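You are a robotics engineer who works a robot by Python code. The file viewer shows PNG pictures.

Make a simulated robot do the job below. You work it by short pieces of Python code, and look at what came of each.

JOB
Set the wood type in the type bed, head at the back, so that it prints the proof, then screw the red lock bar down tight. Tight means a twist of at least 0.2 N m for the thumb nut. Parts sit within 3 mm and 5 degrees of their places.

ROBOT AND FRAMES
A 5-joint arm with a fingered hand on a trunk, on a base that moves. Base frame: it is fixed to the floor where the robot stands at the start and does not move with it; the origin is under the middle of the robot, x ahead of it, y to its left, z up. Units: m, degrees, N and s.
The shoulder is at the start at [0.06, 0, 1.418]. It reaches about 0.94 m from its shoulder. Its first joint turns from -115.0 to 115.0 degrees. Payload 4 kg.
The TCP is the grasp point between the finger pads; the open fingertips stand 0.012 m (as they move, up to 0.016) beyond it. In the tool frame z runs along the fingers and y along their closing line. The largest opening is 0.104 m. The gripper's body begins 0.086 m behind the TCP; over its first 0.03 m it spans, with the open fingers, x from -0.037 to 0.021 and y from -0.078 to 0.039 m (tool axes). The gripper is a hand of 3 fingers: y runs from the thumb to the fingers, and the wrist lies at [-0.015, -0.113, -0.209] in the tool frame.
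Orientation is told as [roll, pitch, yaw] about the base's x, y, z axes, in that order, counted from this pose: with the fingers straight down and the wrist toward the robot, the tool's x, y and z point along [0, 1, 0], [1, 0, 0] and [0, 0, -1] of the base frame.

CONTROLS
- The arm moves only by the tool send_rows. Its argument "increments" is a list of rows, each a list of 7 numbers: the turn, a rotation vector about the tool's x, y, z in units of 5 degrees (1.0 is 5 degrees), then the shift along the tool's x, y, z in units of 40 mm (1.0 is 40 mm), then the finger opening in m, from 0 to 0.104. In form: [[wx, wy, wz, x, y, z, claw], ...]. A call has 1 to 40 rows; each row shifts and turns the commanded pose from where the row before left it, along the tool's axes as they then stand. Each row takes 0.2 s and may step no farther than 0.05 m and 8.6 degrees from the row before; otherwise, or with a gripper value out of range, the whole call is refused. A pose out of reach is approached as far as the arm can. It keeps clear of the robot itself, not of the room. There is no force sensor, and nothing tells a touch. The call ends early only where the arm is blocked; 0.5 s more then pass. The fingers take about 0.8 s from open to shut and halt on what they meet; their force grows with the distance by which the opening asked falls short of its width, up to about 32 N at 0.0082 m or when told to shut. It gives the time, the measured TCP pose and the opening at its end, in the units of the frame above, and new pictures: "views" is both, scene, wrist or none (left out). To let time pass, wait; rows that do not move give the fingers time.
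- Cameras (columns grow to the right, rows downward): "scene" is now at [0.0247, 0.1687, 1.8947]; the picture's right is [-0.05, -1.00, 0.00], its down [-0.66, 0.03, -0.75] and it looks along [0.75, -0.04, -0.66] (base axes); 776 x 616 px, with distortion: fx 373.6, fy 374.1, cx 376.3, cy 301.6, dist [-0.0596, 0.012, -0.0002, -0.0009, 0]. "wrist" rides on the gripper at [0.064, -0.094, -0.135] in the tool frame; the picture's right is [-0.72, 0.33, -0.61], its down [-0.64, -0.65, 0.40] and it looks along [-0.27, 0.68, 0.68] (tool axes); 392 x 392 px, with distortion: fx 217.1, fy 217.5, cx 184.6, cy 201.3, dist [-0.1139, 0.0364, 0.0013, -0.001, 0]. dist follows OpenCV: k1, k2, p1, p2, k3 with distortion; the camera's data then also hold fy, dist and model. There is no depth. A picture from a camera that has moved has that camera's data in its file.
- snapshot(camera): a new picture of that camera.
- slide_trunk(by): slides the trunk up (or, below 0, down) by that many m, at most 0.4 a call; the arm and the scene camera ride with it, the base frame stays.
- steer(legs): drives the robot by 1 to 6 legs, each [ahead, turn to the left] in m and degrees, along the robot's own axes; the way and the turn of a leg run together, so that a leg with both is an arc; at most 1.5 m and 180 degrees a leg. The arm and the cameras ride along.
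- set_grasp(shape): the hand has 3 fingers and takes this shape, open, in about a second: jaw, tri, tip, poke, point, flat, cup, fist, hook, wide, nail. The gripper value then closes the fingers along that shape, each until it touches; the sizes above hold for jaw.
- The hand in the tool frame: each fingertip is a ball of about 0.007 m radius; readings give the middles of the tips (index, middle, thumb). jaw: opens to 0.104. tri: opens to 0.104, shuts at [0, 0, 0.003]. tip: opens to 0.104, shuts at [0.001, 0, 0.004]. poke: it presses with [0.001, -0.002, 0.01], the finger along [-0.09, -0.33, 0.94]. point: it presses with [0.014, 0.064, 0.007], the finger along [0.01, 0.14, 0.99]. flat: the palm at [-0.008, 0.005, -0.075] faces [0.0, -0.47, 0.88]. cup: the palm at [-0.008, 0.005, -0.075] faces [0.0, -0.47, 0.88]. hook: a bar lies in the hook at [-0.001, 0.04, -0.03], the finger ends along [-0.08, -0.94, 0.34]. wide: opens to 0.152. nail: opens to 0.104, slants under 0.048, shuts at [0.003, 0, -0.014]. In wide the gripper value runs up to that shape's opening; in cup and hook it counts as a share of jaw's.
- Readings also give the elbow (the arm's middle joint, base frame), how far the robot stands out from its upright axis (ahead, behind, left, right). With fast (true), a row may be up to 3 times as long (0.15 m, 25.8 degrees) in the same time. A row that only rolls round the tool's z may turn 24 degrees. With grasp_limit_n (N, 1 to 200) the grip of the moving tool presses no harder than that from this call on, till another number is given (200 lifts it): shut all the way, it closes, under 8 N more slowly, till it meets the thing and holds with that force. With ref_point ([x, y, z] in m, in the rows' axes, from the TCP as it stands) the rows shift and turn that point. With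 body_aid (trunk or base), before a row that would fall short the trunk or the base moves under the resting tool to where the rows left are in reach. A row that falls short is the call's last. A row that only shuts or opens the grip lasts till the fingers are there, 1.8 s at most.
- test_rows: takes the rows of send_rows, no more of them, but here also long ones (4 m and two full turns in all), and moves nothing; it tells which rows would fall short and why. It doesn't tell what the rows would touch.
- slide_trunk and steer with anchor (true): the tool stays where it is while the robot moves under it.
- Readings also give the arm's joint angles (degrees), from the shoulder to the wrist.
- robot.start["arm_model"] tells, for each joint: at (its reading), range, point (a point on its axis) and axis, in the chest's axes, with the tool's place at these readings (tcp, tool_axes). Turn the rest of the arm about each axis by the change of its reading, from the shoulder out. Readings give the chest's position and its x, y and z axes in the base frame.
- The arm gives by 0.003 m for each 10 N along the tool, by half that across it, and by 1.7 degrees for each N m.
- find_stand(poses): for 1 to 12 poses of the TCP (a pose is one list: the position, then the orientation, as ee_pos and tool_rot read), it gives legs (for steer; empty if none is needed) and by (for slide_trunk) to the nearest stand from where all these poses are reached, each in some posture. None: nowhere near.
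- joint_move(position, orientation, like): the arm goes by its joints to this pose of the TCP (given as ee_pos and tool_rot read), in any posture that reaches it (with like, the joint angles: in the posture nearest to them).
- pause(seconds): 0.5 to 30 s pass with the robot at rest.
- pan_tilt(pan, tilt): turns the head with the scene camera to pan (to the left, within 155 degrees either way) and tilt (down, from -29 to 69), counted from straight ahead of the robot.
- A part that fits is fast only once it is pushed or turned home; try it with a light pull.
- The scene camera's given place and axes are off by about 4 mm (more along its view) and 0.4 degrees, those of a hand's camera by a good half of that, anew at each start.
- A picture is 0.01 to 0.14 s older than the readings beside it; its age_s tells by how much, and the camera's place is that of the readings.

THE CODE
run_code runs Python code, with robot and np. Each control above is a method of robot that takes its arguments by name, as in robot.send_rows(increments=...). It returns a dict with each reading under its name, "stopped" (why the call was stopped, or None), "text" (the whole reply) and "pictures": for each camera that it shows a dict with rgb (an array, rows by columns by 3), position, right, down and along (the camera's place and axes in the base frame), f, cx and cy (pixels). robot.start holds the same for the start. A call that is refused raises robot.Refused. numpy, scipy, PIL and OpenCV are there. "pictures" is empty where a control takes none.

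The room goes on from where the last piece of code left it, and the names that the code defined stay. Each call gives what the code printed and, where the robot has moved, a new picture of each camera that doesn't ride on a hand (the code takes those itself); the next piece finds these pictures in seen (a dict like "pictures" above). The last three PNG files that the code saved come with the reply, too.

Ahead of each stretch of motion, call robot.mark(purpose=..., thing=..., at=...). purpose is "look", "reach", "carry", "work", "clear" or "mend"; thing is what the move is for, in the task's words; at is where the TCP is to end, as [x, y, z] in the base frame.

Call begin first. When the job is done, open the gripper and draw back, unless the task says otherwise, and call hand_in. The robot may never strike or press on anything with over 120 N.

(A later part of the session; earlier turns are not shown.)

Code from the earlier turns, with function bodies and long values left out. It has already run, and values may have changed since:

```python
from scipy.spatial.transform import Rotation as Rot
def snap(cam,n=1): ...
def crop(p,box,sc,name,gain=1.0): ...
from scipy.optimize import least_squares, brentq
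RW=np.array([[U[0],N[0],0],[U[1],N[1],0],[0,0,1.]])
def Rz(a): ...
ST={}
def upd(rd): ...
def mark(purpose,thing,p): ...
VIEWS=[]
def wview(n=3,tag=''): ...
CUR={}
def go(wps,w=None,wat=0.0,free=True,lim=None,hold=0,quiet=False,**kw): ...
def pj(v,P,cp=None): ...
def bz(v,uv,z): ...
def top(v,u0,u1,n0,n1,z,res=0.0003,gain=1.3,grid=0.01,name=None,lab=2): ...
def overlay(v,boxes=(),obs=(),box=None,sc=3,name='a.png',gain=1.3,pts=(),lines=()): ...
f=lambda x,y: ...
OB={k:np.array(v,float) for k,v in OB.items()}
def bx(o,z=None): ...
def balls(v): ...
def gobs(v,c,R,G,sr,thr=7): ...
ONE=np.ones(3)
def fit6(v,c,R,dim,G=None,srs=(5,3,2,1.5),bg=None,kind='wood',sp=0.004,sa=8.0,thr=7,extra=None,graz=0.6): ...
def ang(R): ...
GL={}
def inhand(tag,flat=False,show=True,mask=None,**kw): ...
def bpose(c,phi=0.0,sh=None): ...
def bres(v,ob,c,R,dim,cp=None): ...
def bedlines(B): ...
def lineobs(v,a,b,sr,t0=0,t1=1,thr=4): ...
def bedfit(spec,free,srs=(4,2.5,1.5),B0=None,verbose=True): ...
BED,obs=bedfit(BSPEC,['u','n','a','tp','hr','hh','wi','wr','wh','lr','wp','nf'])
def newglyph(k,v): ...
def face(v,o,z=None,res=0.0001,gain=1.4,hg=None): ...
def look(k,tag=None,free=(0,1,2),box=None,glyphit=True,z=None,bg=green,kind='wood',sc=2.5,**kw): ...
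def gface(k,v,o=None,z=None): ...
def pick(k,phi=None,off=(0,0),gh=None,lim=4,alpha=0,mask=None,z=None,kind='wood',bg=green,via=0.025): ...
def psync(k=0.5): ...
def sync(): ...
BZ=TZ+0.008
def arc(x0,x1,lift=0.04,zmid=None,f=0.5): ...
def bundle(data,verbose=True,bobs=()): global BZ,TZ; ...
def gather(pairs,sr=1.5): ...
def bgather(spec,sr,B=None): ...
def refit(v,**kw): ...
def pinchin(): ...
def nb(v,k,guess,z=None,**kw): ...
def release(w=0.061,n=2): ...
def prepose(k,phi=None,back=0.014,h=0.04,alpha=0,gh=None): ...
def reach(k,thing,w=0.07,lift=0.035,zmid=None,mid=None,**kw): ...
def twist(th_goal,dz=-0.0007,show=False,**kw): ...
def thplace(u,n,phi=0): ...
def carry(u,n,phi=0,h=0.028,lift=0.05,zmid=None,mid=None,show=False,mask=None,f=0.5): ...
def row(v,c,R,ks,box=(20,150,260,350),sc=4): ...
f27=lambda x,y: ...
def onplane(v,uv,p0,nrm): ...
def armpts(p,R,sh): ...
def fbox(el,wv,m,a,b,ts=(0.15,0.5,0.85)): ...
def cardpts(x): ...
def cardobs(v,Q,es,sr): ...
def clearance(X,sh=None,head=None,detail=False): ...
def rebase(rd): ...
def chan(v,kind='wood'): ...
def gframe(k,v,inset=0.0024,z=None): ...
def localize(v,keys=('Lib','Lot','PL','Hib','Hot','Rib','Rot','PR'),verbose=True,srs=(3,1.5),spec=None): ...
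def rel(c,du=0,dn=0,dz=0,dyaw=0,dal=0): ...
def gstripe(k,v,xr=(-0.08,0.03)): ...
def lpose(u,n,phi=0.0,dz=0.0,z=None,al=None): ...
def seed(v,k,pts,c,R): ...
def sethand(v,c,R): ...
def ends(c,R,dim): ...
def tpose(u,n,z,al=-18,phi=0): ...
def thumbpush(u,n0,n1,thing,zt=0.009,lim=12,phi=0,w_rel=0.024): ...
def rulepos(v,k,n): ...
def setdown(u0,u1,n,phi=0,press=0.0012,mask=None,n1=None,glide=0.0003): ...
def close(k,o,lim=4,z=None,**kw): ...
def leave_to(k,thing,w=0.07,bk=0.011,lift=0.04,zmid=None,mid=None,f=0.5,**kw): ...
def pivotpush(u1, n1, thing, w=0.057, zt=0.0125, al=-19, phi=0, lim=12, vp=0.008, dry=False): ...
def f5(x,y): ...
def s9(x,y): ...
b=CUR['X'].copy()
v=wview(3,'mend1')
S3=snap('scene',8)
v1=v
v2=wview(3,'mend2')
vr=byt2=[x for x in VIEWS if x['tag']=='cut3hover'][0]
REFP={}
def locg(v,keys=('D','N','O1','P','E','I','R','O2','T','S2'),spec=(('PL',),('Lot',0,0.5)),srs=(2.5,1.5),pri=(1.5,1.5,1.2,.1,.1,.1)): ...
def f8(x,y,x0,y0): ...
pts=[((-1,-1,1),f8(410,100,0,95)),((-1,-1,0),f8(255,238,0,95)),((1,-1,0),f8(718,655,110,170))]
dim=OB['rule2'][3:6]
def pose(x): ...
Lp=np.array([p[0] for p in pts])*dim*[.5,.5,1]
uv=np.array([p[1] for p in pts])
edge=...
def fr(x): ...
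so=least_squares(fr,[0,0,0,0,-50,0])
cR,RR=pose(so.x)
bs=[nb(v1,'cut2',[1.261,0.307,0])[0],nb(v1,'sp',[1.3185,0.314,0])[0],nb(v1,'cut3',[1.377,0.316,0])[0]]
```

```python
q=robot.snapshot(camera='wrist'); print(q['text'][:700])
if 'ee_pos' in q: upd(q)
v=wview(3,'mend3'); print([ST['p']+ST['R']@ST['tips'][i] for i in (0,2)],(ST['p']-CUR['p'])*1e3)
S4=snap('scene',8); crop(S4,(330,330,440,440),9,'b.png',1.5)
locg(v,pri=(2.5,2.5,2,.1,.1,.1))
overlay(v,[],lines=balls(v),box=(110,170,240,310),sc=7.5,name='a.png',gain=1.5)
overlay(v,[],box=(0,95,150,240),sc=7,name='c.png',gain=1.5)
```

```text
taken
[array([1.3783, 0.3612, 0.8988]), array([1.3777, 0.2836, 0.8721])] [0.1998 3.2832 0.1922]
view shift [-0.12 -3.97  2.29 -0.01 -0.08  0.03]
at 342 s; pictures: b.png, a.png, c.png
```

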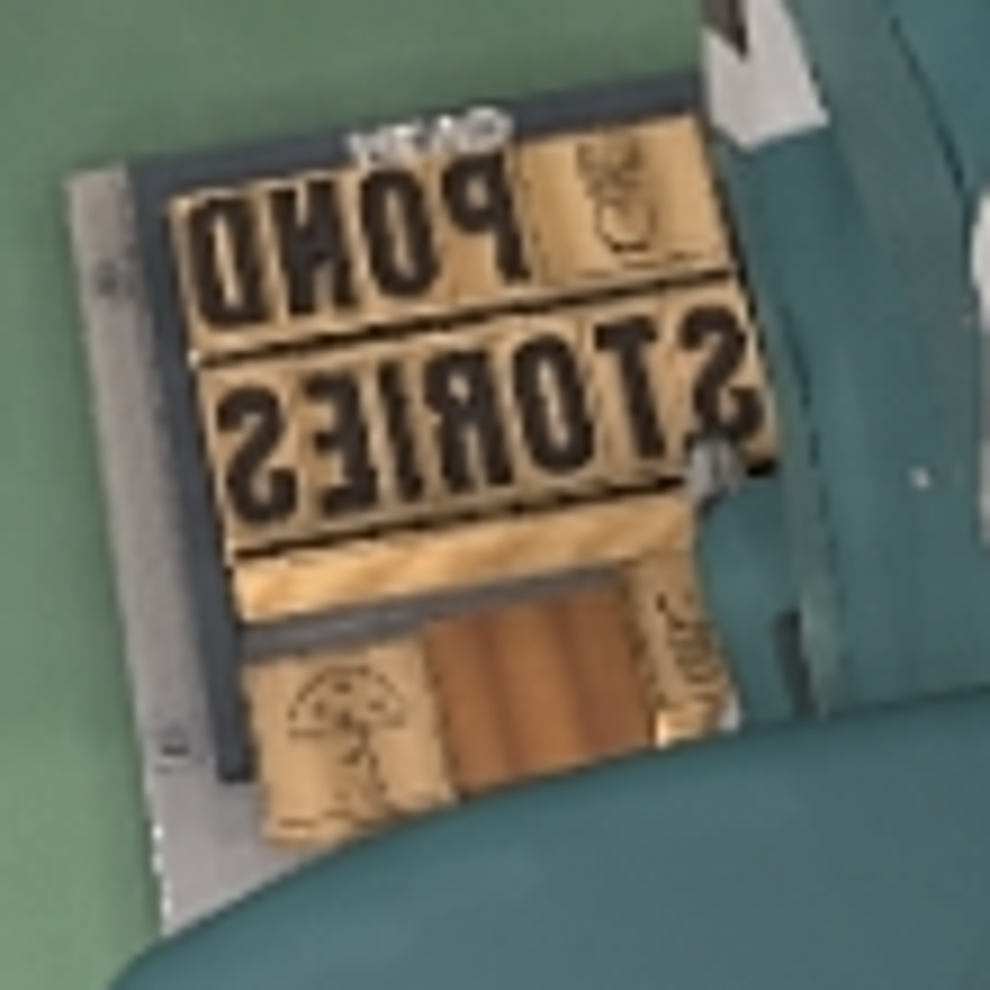

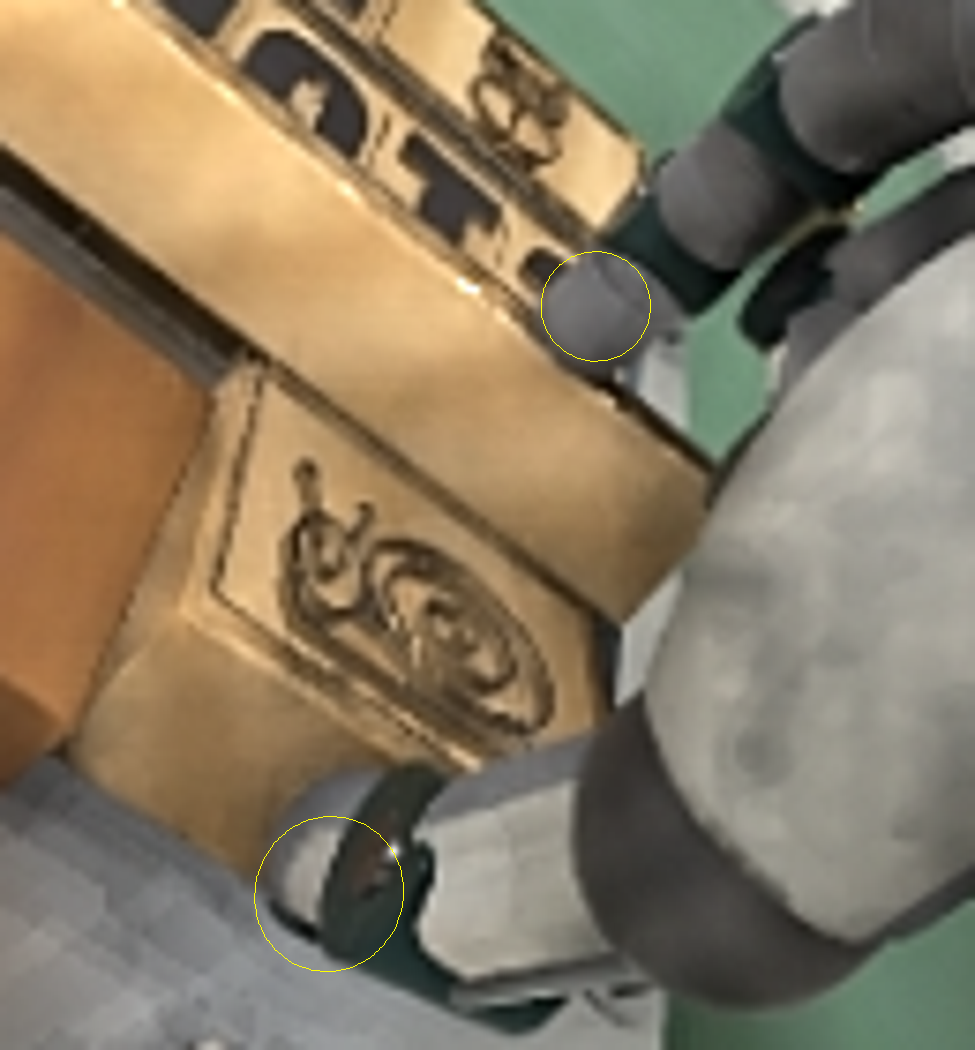

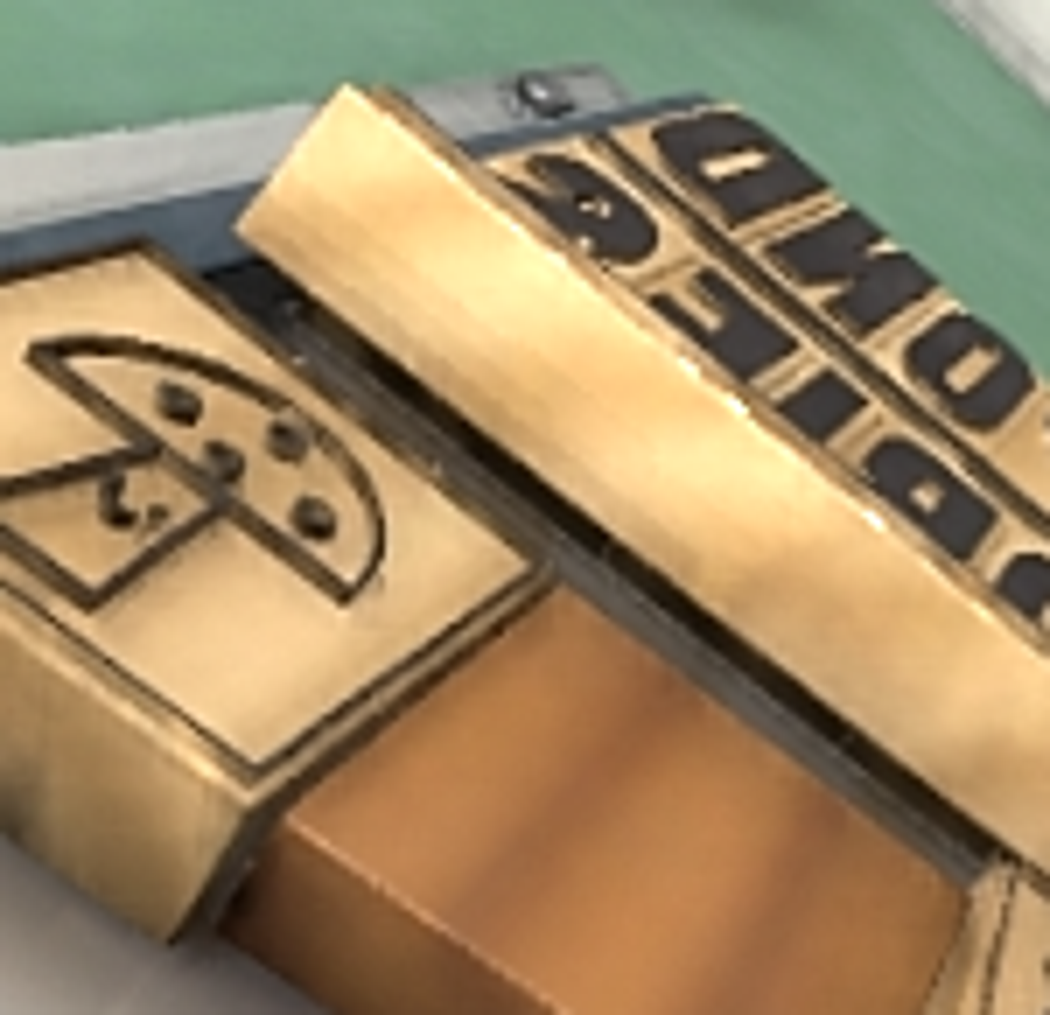

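```python
def toolfrom(v,vref):
    # tool pose from the camera's given pose
    c0,R0=RW.T@vref['given'][0],RW.T@vref['given'][1]; t=vref['tR'].T@(c0-vref['tp']); Rr=vref['tR'].T@R0
    c,R=RW.T@v['given'][0],RW.T@v['given'][1]; tR=R@Rr.T; return c-tR@t,tR
tp,tR=toolfrom(v,v1); print((tp-v1['tp'])*1e3,np.degrees(Rot.from_matrix(tR@v1['tR'].T).as_rotvec()),(tp-CUR['p'])*1e3)
v['tp'],v['tR']=tp,tR; ST['p'],ST['R']=tp,tR
locg(v,pri=(1.5,1.5,1.2,.1,.1,.1),srs=(3,2.5,1.5))
fa=lambda x,y:(110+x/7.5-0.5,170+y/7.5-0.5); fc=lambda x,y:(x/7-0.5,95+y/7-0.5)
pts=[((-1,-1,1),fc(347,85)),((-1,-1,0),fc(235,232)),((1,-1,0),fa(622,625))]
Lp=np.array([p[0] for p in pts])*dim*[.5,.5,1]; uv=np.array([p[1] for p in pts])
edge=[(1,fa(120,8)),(1,fa(345,192)),(1,fa(468,290)),(1,fa(610,402)),(1,fc(875,522)),(1,fc(735,405)),(0,fa(0,143)),(0,fa(265,352)),(0,fc(600,535))]
def fr(x):
    c,R=pose(x); r=list((pj(v,c+Lp@R.T)-uv).ravel())
    for h,p in edge:
        P=pj(v,c+np.c_[np.linspace(-.09,.09,400),np.full(400,-dim[1]/2),np.full(400,h*dim[2])]@R.T); i=np.argmin(np.linalg.norm(P-p,axis=1)); i=min(i,398); t=P[i+1]-P[i]; t/=np.linalg.norm(t); r.append(t[0]*(p-P[i])[1]-t[1]*(p-P[i])[0])
    return np.r_[r,x[0]/1.5]
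so=least_squares(fr,[0,0,0,0,-30,0]); print(so.x.round(1),so.fun.round(1),np.sqrt(np.diag(np.linalg.inv(so.jac.T@so.jac))).round(1)*.4); cR,RR=pose(so.x)
for sx in(-1,0.69,1):
    print(sx,[(cR+RR@(dim*[sx*.5,sy*.5,sz])).round(4).tolist() for sy,sz in((-1,0),(1,0),(-1,1),(1,1))])
bs=[nb(v,'cut2',[1.261,0.305,0])[0],nb(v,'sp',[1.3185,0.310,0])[0]]
d3=OB['cut3'][3:6]
cs,Rs=seed(v,'cut3',[((-1,-1,0),fa(72,752)),((-1,-1,1),fa(183,607)),((-1,1,1),fa(243,358))],np.array([1.377,0.312,0.866]),Rot.from_euler('x',-12,degrees=True).as_matrix())
cs,Rs,obs,e,sd=fit6(v,cs,Rs,d3,G=GL['cut3'],kind='chr',srs=(2,1.5)); print(cs,ang(Rs),e,sd)
print([(cs+Rs@(d3*[0,sy*.5,sz])).round(4).tolist() for sy,sz in((-1,0),(1,0),(-1,1),(1,1))])
print('index',bz(v,[fa(600,322)],0.899),'thumb',bz(v,[fa(340,860)],0.876))
overlay(v,[(cR,RR,dim),(cs,Rs,d3)]+bs,box=(0,80,260,320),sc=4.2,name='a.png',gain=1.3)
```

```text
[ 0.3795 -1.8033  7.2285] [ 0.5795  0.1183 -0.1355] [0.5792 1.4799 7.4207]
view shift [ 0.31  2.43  1.52  0.14 -0.03  0.04]
[  0.4   7.2  -0.6  -1.5 -22.6  -1.6] [-0.2  0.5 -0.3 -0.2 -0.1  0.2  0.3  0.3  0.1 -0.3 -0.2 -0.4 -0.1  0.   1.2  0.3] [0.52 0.48 0.32 0.84 2.16 0.52]
-1 [[1.2338, 0.3466, 0.8814], [1.2342, 0.3581, 0.8766], [1.2334, 0.3546, 0.9004], [1.2339, 0.366, 0.8956]]
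0.69 [[1.3782, 0.3429, 0.8855], [1.3786, 0.3544, 0.8807], [1.3778, 0.3508, 0.9045], [1.3783, 0.3623, 0.8997]]
1 [[1.4046, 0.3422, 0.8862], [1.4051, 0.3537, 0.8815], [1.4043, 0.3502, 0.9053], [1.4047, 0.3616, 0.9005]]
  cut2 [1.2603 0.3088 0.8603] [ 0.7 -0.1  0.1] rms 0.28 [93, 82]
  sp [1.3182 0.3137 0.8603] [ 1.3 -1.2 -0.1] rms 0.15 [244, 0]
seed res [-1.5  0.6  0.9 -0.2  0.2  0.4]
[1.3767 0.3141 0.867 ] [  0.7144 -14.6073  -0.4749] 0.17380587420811225 [0.3736 0.9315 0.5295 0.4411 0.2637 0.3029]
[[1.377, 0.2893, 0.8735], [1.3764, 0.3389, 0.8605], [1.3768, 0.2944, 0.8931], [1.3761, 0.344, 0.8801]]
index [[1.3855 0.3781 0.899 ]] thumb [[1.3799 0.2951 0.876 ]]
at 342 s; pictures: a.png
```

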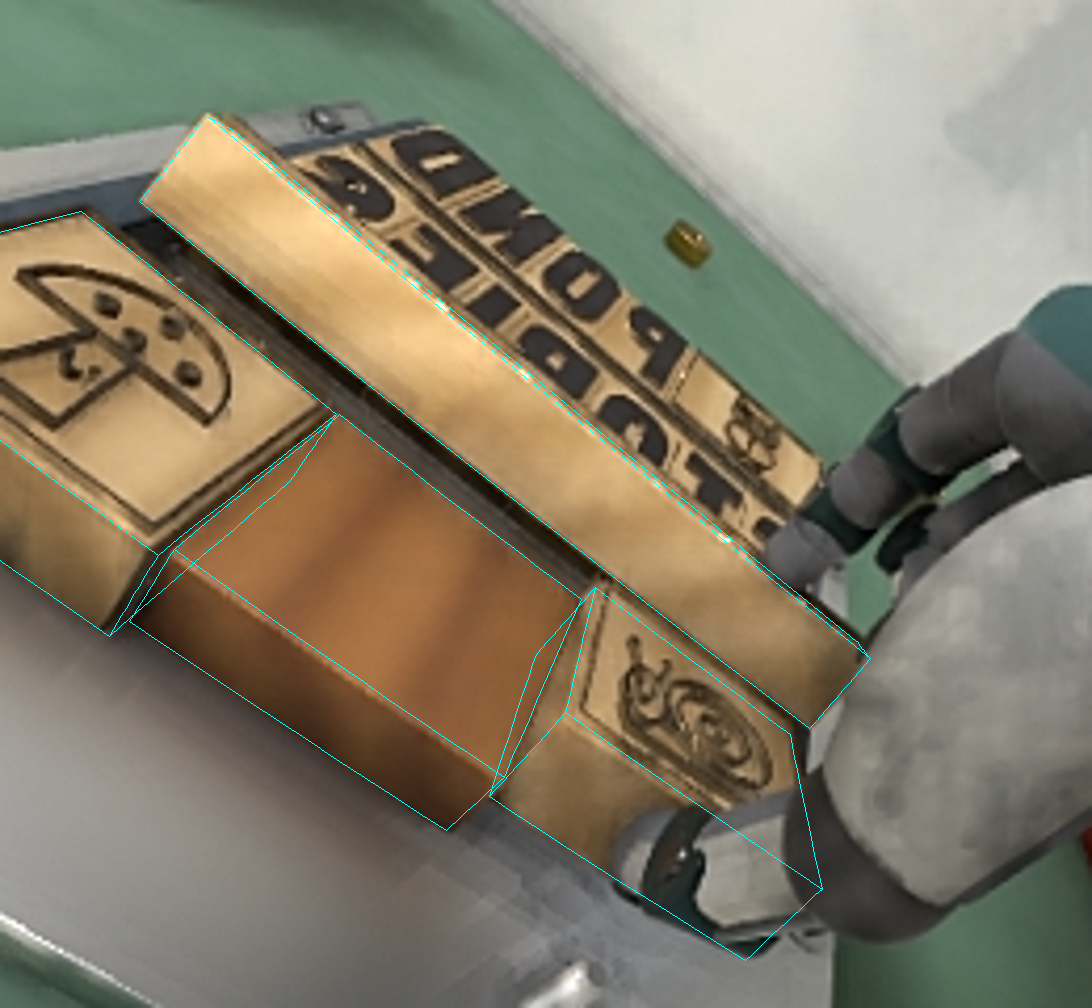

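```python
def off(dn=0,dz=0,du=0):
    x=CUR['X'].copy(); x[:3]+=[du,dn,dz]; return x
def rfit(v,x0,pts,edge):
    Lp=np.array([p[0] for p in pts])*dim*[.5,.5,1]; uv=np.array([p[1] for p in pts])
    def fr(x):
        c,R=pose(x); r=list((pj(v,c+Lp@R.T)-uv).ravel())
        for h,p in edge:
            P=pj(v,c+np.c_[np.linspace(-.09,.09,400),np.full(400,-dim[1]/2),np.full(400,h*dim[2])]@R.T); i=min(np.argmin(np.linalg.norm(P-p,axis=1)),398); t=P[i+1]-P[i]; t/=np.linalg.norm(t); r.append(t[0]*(p-P[i])[1]-t[1]*(p-P[i])[0])
        return np.r_[r,x[0]/1.5]
    so=least_squares(fr,x0); print(so.x.round(1),so.fun.round(1)); c,R=pose(so.x)
    for sx in(-1,0.69): print(sx,[(c+R@(dim*[sx*.5,sy*.5,sz])).round(4).tolist() for sy,sz in((-1,0),(1,0),(-1,1),(1,1))])
    return c,R
go([off(0.003,0.005),off(0.010,0.007)],v=0.0025,blend=0.002,free=False,hold=2)
v=wview(3,'mend4'); print([ST['p']+ST['R']@ST['tips'][i] for i in (0,2)],ST['tips'])
locg(v,pri=(1.5,1.5,1.2,.1,.1,.1),srs=(3,2.5,1.5))
overlay(v,[],lines=balls(v),box=(0,80,260,320),sc=4.2,name='a.png',gain=1.4)
```

```text
t 344.2 rows 10 err mm [ 1.  -2.6  4.6] deg [ 0.   0.1 -0.3] w 0.0531  
[array([1.3783, 0.3558, 0.9065]), array([1.3776, 0.2918, 0.885 ])] [[-0.0004  0.0311  0.0046]
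 [-0.0086 -0.0028 -0.0548]
 [-0.0001 -0.0364  0.0029]]
view shift [-0.45  2.26  1.31  0.04 -0.02  0.  ]
at 344 s; pictures: scene, a.png
```

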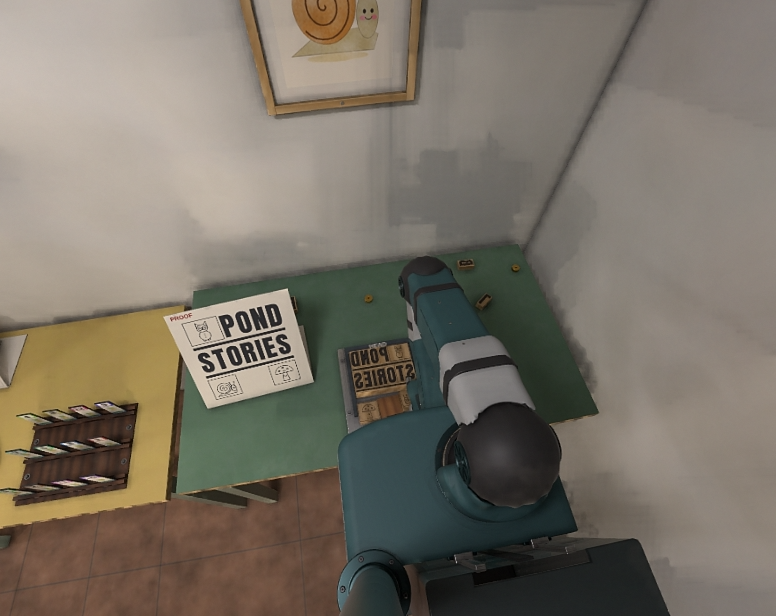

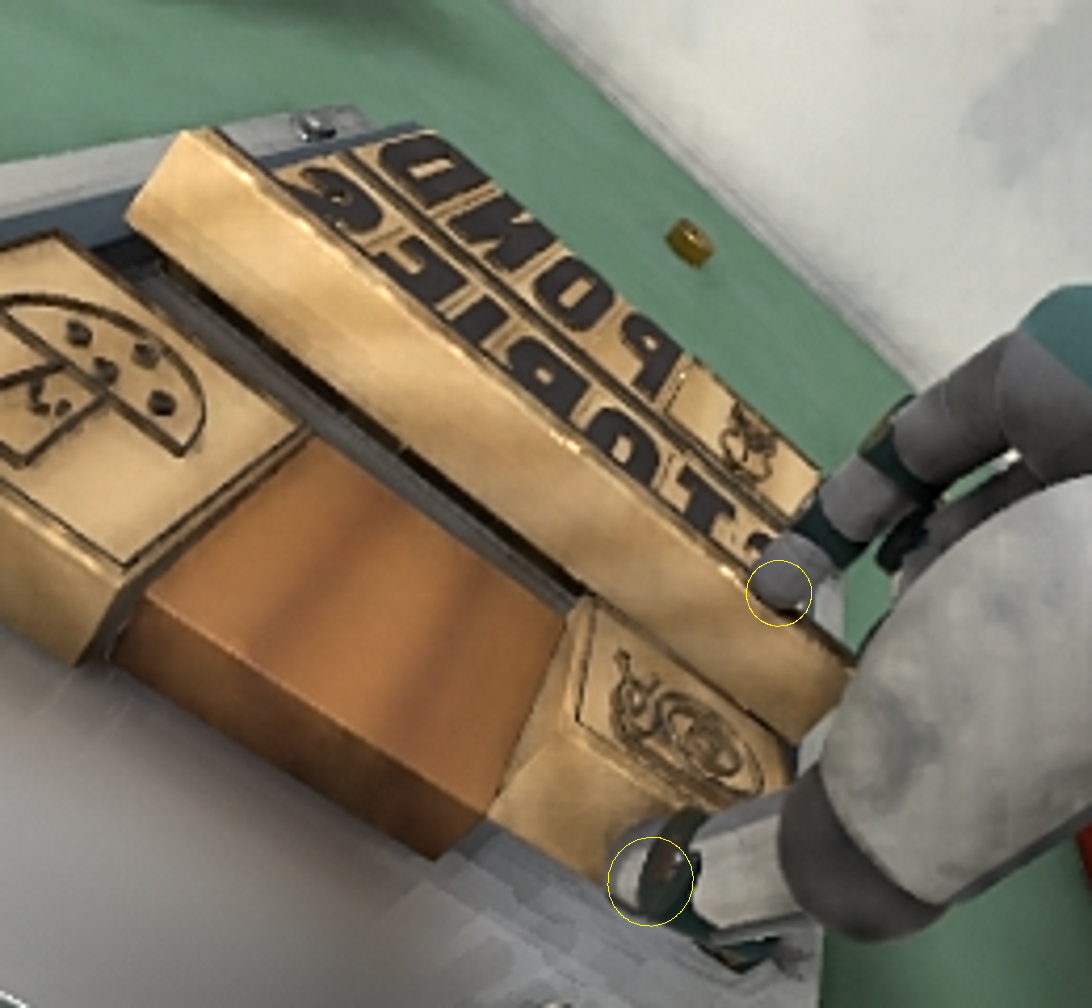

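```python
vv=wview(3,'mend5'); tp,tR=toolfrom(vv,v); print((tp-v['tp'])*1e3); vv['tp'],vv['tR']=tp,tR
locg(vv,pri=(1.5,1.5,1.2,.1,.1,.1),srs=(3,2.5,1.5))
fb=lambda x,y:(x/4.2-0.5,80+y/4.2-0.5)
cR,RR=rfit(v,[0,12,0,0,-15,0],[((-1,-1,1),fb(181,131)),((-1,-1,0),fb(125,216)),((1,-1,0),fb(800,742))],[(1,fb(292,212)),(1,fb(453,345)),(1,fb(563,438)),(1,fb(722,570)),(0,fb(190,266)),(0,fb(400,438)),(0,fb(580,583))])
cs,Rs=seed(v,'cut3',[((-1,-1,0),fb(486,815)),((-1,-1,1),fb(560,728)),((-1,1,1),fb(578,603))],np.array([1.377,0.318,0.868]),Rot.from_euler('x',-17,degrees=True).as_matrix())
cs,Rs,obs,e,sd=fit6(v,cs,Rs,d3,G=GL['cut3'],kind='chr',srs=(2,1.5)); print(cs,ang(Rs),e,sd)
print([(cs+Rs@(d3*[0,sy*.5,sz])).round(4).tolist() for sy,sz in((-1,0),(1,0),(-1,1),(1,1))])
bs=[nb(v,'cut2',[1.261,0.308,0])[0],nb(v,'sp',[1.3185,0.313,0])[0]]
overlay(vv,[(cR,RR,dim),(cs,Rs,d3)]+bs,lines=[((1.233,0.3702,BZ),(1.405,0.3702,BZ))],box=(0,80,260,320),sc=4.2,name='a.png',gain=1.3)
S5=snap('scene',8); crop(S5,(330,330,440,440),9,'b.png',1.5)
```

```text
[-0.0025 -0.0009  0.014 ]
view shift [-0.48  2.28  1.32  0.04 -0.03  0.  ]
[ -0.   10.3   0.2  -1.8 -15.4  -1.7] [ 0.7 -0.8 -0.1  0.  -0.5  0.6 -0.8 -0.7 -0.1  0.5 -0.5  0.3  1.1 -0. ]
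-1 [[1.2333, 0.35, 0.8814], [1.2338, 0.3619, 0.8781], [1.2329, 0.3555, 0.9012], [1.2334, 0.3674, 0.8979]]
0.69 [[1.3777, 0.3455, 0.8856], [1.3781, 0.3574, 0.8823], [1.3773, 0.351, 0.9055], [1.3777, 0.3629, 0.9022]]
seed res [-0.1  0.2  0.1 -0.1  0.1 -0. ]
[1.3782 0.3199 0.8653] [  0.8504 -17.143   -1.0075] 0.15728772937754837 [0.2844 0.6685 0.3226 0.2983 0.2479 0.3074]
[[1.3786, 0.2954, 0.8729], [1.3778, 0.3444, 0.8578], [1.3781, 0.3014, 0.8922], [1.3774, 0.3504, 0.8771]]
  cut2 [1.2608 0.309  0.8602] [ 1.1  0.  -0.2] rms 0.34 [84, 74]
  sp [1.3186 0.3145 0.8604] [ 2.3 -1.5 -0.2] rms 0.19 [204, 0]
at 344 s; pictures: a.png, b.png
```

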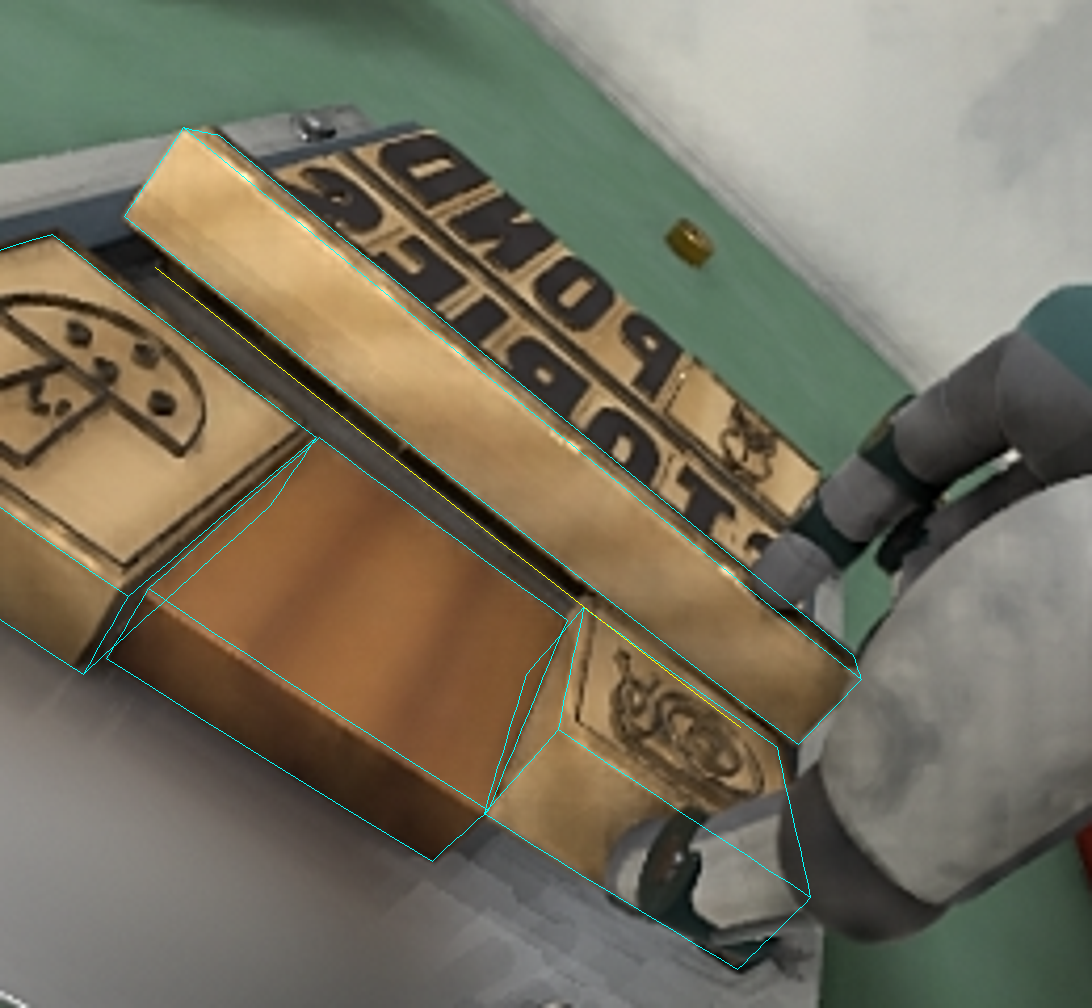

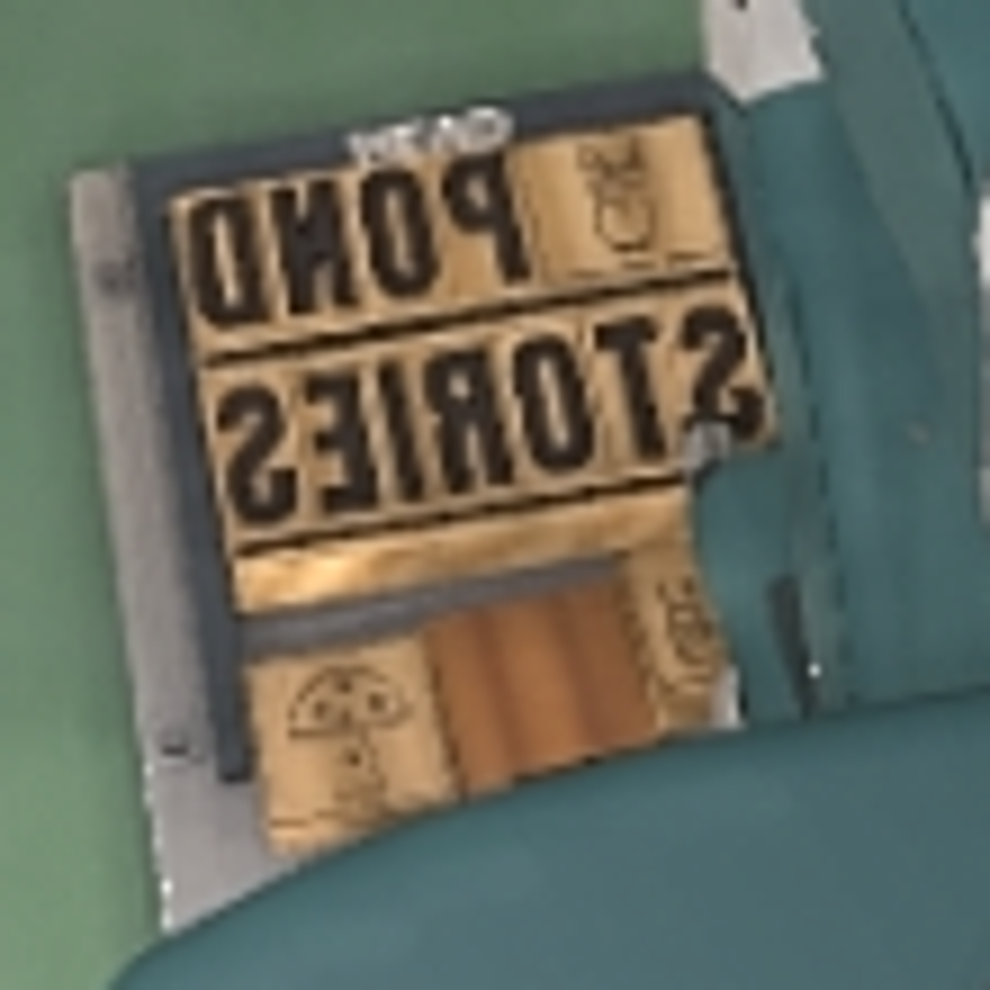

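```python
go([off(0.005,0.002)],v=0.002,free=False,hold=2)
v=wview(3,'mend6'); print([ST['p']+ST['R']@ST['tips'][i] for i in (0,2)],ST['tips'])
locg(v,pri=(1.5,1.5,1.2,.1,.1,.1),srs=(3,2.5,1.5))
overlay(v,[],lines=[((1.233,0.3702,BZ),(1.405,0.3702,BZ))],box=(0,80,260,320),sc=4.2,name='a.png',gain=1.4)
S5=snap('scene',8); crop(S5,(330,330,440,440),9,'b.png',1.5)
```

```text
t 346.3 rows 8 err mm [ 0.3 -3.3  3.5] deg [-0.8 -0.  -0.1] w 0.0533  
[array([1.377 , 0.3603, 0.9072]), array([1.3782, 0.2955, 0.8864])] [[ 0.      0.0312  0.0044]
 [-0.0086 -0.0028 -0.0548]
 [-0.0013 -0.0368  0.0027]]
view shift [-0.34  2.08  0.27  0.08 -0.07  0.04]
at 346 s; pictures: scene, a.png, b.png
```

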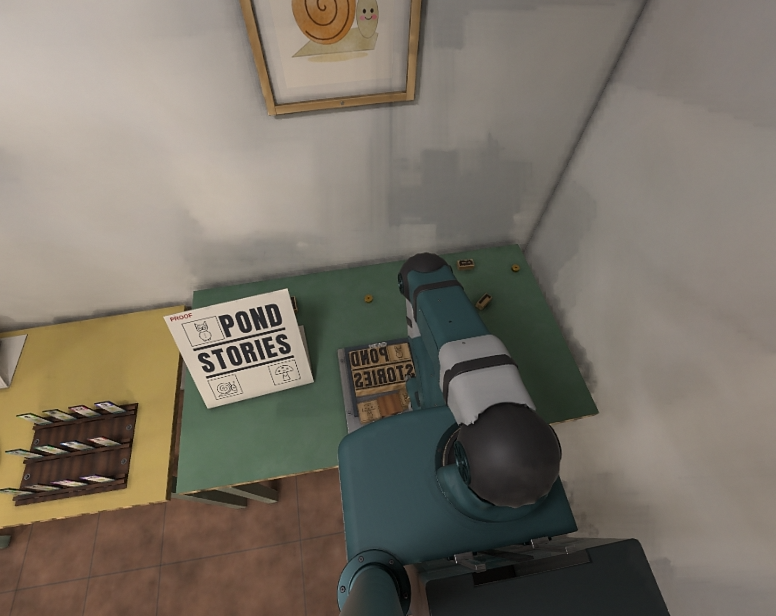

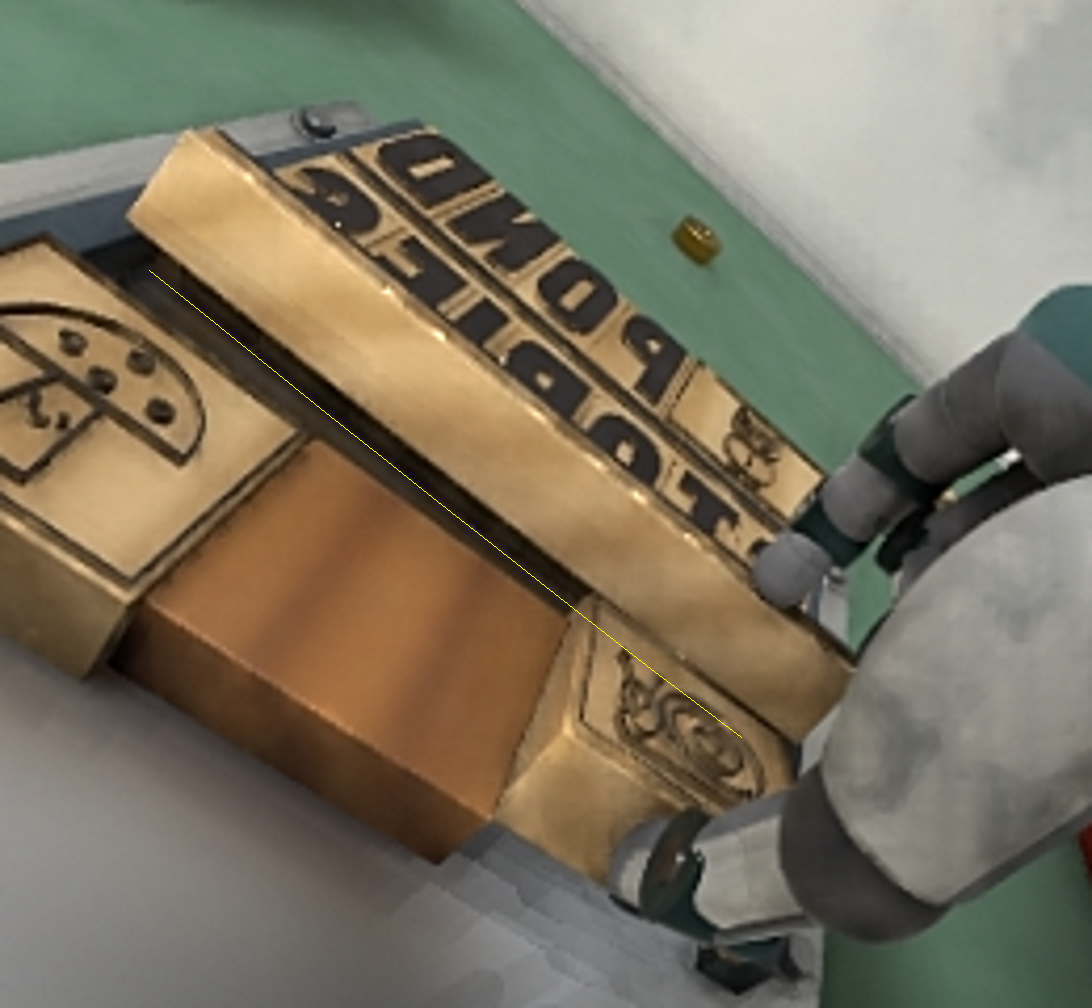

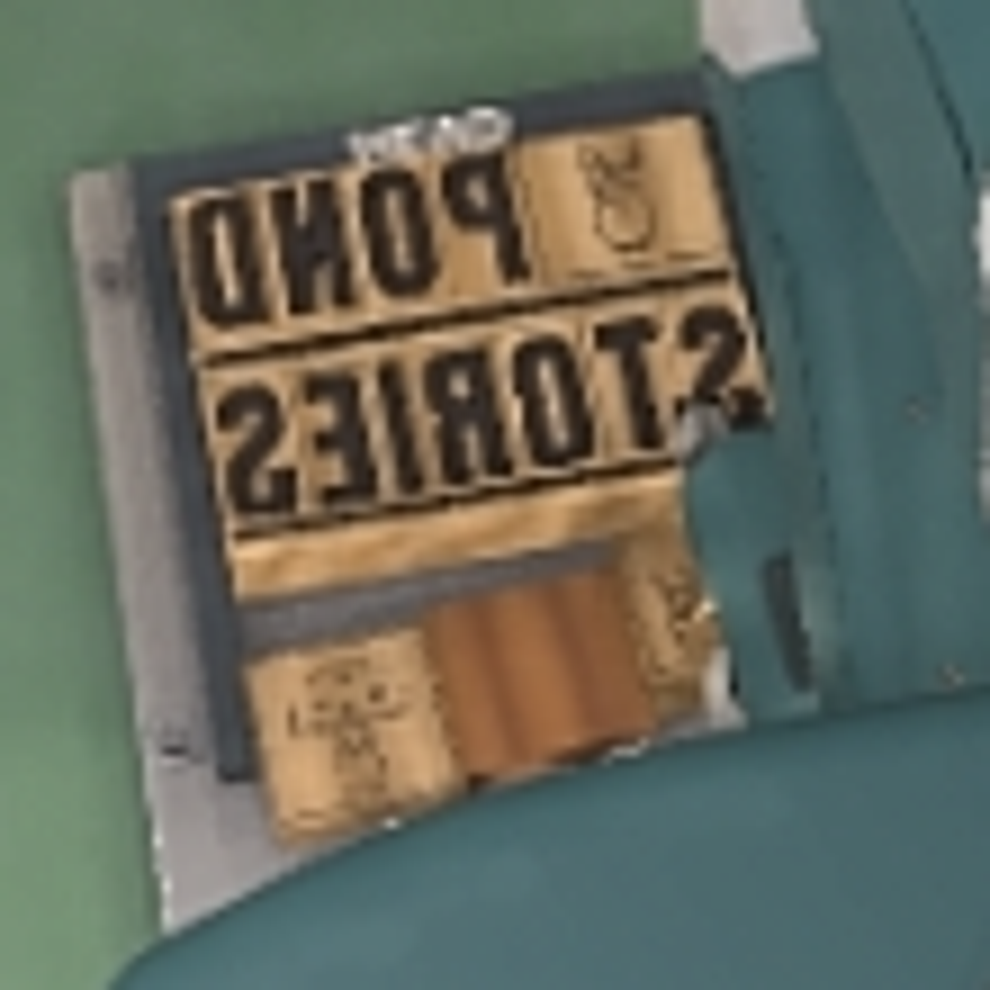

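```python
go([off(-0.001,0.014)],v=0.004,free=False,hold=2)
v=wview(3,'mend7'); print([ST['p']+ST['R']@ST['tips'][i] for i in (0,2)],ST['tips'])
locg(v,pri=(1.5,1.5,1.2,.1,.1,.1),srs=(3,2.5,1.5))
overlay(v,[],box=(0,80,260,330),sc=4.2,name='a.png',gain=1.4)
S5=snap('scene',8); crop(S5,(330,330,440,440),9,'b.png',1.5)
```

```text
t 348.6 rows 8 err mm [ 0.2  2.8 -2. ] deg [-0.2 -0.  -0.1] w 0.0579  
[array([1.3772, 0.3685, 0.9177]), array([1.3768, 0.3017, 0.8945])] [[-0.0002  0.0348  0.0039]
 [-0.0083 -0.004  -0.0475]
 [-0.0001 -0.0359  0.0031]]
view shift [-0.71  2.32  1.46  0.01  0.   -0.01]
at 349 s; pictures: scene, a.png, b.png
```

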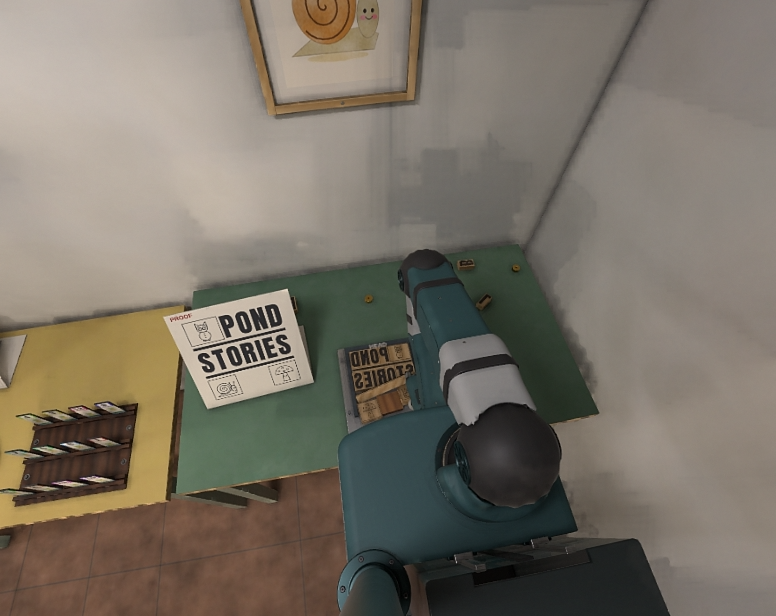

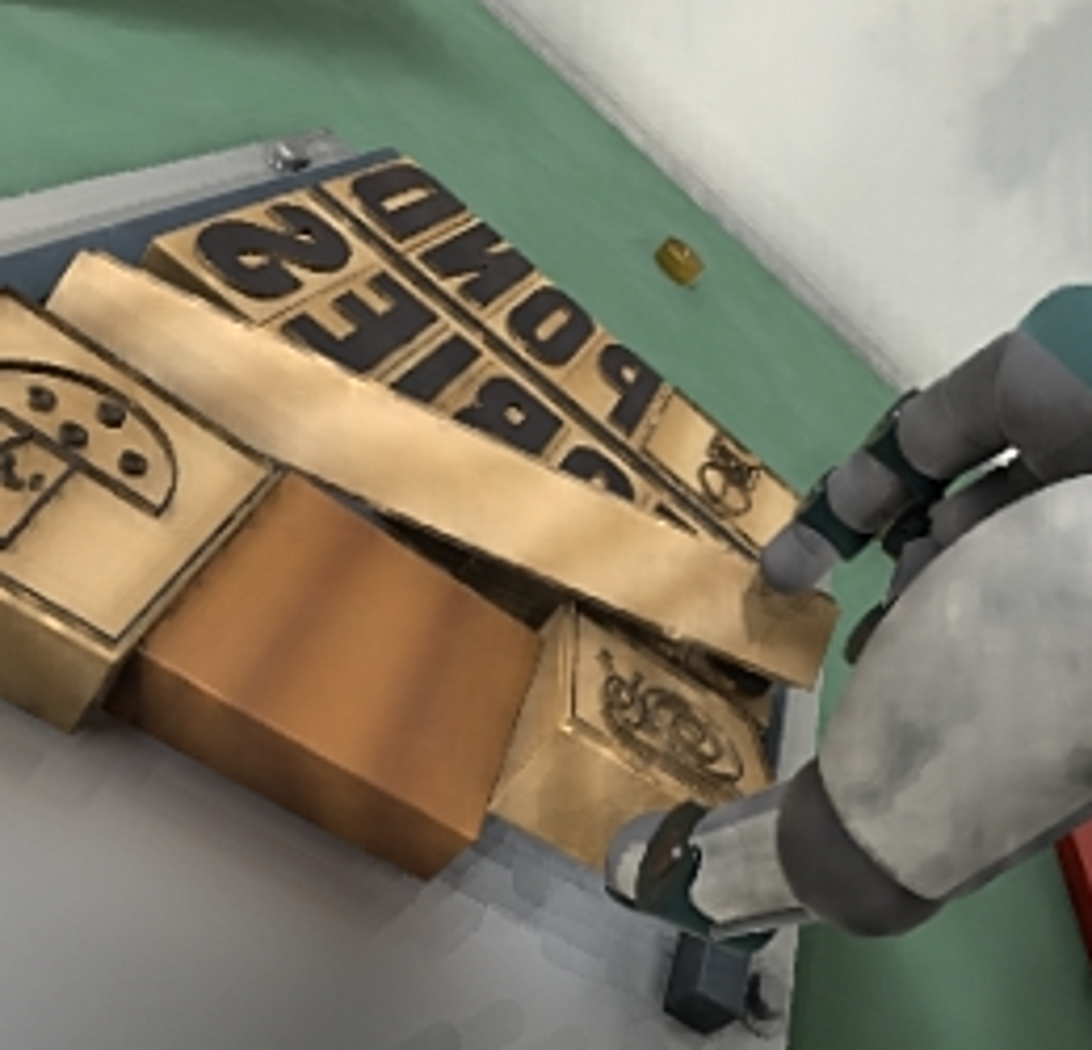

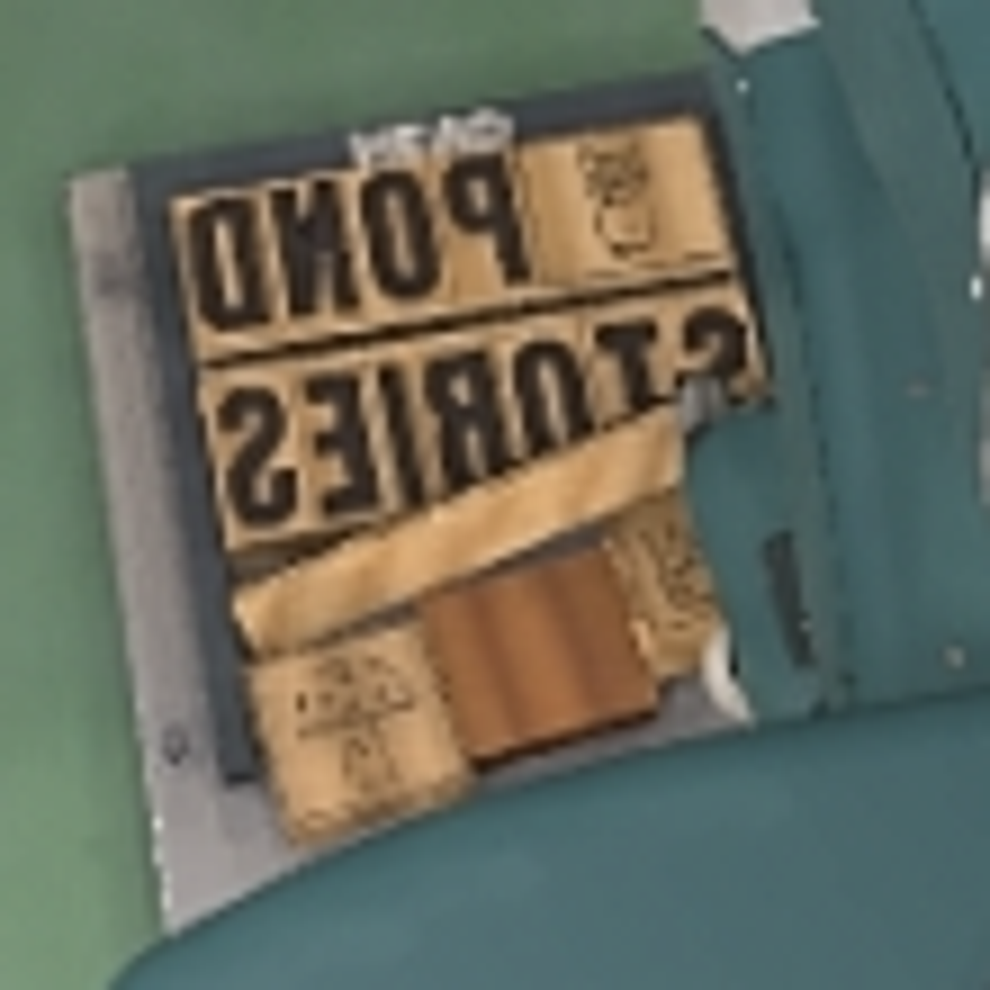

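```python
vv=wview(3,'mend8'); tp,tR=toolfrom(vv,v); print((tp-v['tp'])*1e3); vv['tp'],vv['tR']=tp,tR
locg(vv,keys=('D','N','O1','P','E','I','S2'),pri=(1.5,1.5,1.2,.1,.1,.1),srs=(3,2.5,1.5))
cR,RR=rfit(v,[0,15,0,8,-30,-7],[((-1,-1,1),fb(80,251)),((1,-1,1),fb(836,603)),((1,-1,0),fb(812,689))],[(1,fb(240,325)),(1,fb(410,403)),(1,fb(690,537)),(0,fb(380,510)),(0,fb(575,592)),(0,fb(700,642))])
cs,Rs=seed(v,'cut3',[((-1,-1,0),fb(487,810)),((-1,-1,1),fb(556,728)),((-1,1,1),fb(560,612))],np.array([1.377,0.328,0.868]),Rot.from_euler('x',-20,degrees=True).as_matrix())
cs,Rs,obs,e,sd=fit6(v,cs,Rs,d3,G=GL['cut3'],kind='chr',srs=(2,1.5)); print(cs,ang(Rs),e,sd)
print([(cs+Rs@(d3*[0,sy*.5,sz])).round(4).tolist() for sy,sz in((-1,0),(1,0),(-1,1),(1,1))])
bs=[nb(v,'cut2',[1.263,0.309,7],srs=(5,4,3,2,1.5))[0],nb(v,'sp',[1.32,0.321,8],srs=(5,4,3,2,1.5))[0]]
overlay(vv,[(cR,RR,dim),(cs,Rs,d3)]+bs,lines=balls(vv),box=(0,80,260,330),sc=4.2,name='a.png',gain=1.3)
overlay(vv,[],box=(100,190,230,335),sc=7.5,name='c.png',gain=1.7)
S5=snap('scene',8); crop(S5,(330,330,440,440),9,'b.png',1.5)
```

```text
[-0.0137 -0.0021  0.0074]
view shift [-0.81  2.69  1.4   0.02 -0.02  0.  ]
[  0.3  14.9  -2.1  11.1 -47.5  -9.9] [-0.2 -0.   0.5  0.7 -0.5 -0.2 -0.3 -0.8 -0.1  1.   0.6 -0.   0.2]
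-1 [[1.2367, 0.3375, 0.8696], [1.2366, 0.346, 0.8606], [1.2314, 0.3519, 0.8833], [1.2313, 0.3605, 0.8743]]
0.69 [[1.3764, 0.3648, 0.8945], [1.3763, 0.3733, 0.8855], [1.3711, 0.3792, 0.9083], [1.371, 0.3878, 0.8993]]
seed res [-1.3  0.7  0.8 -0.3  0.3  0.3]
[1.3784 0.3371 0.8668] [  3.4586 -20.4113  -1.7295] 0.1967612415609863 [0.3779 0.8508 0.3309 0.326  0.2677 0.3749]
[[1.3799, 0.3131, 0.8758], [1.377, 0.3611, 0.8579], [1.3788, 0.3201, 0.8947], [1.3759, 0.3681, 0.8768]]
  cut2 [1.2626 0.3122 0.8598] [ 6.4 -0.6  0. ] rms 0.15 [82, 67]
  sp [1.3193 0.3255 0.8592] [ 6.4 -0.9  0.2] rms 0.17 [218, 0]
at 349 s; pictures: a.png, c.png, b.png
```

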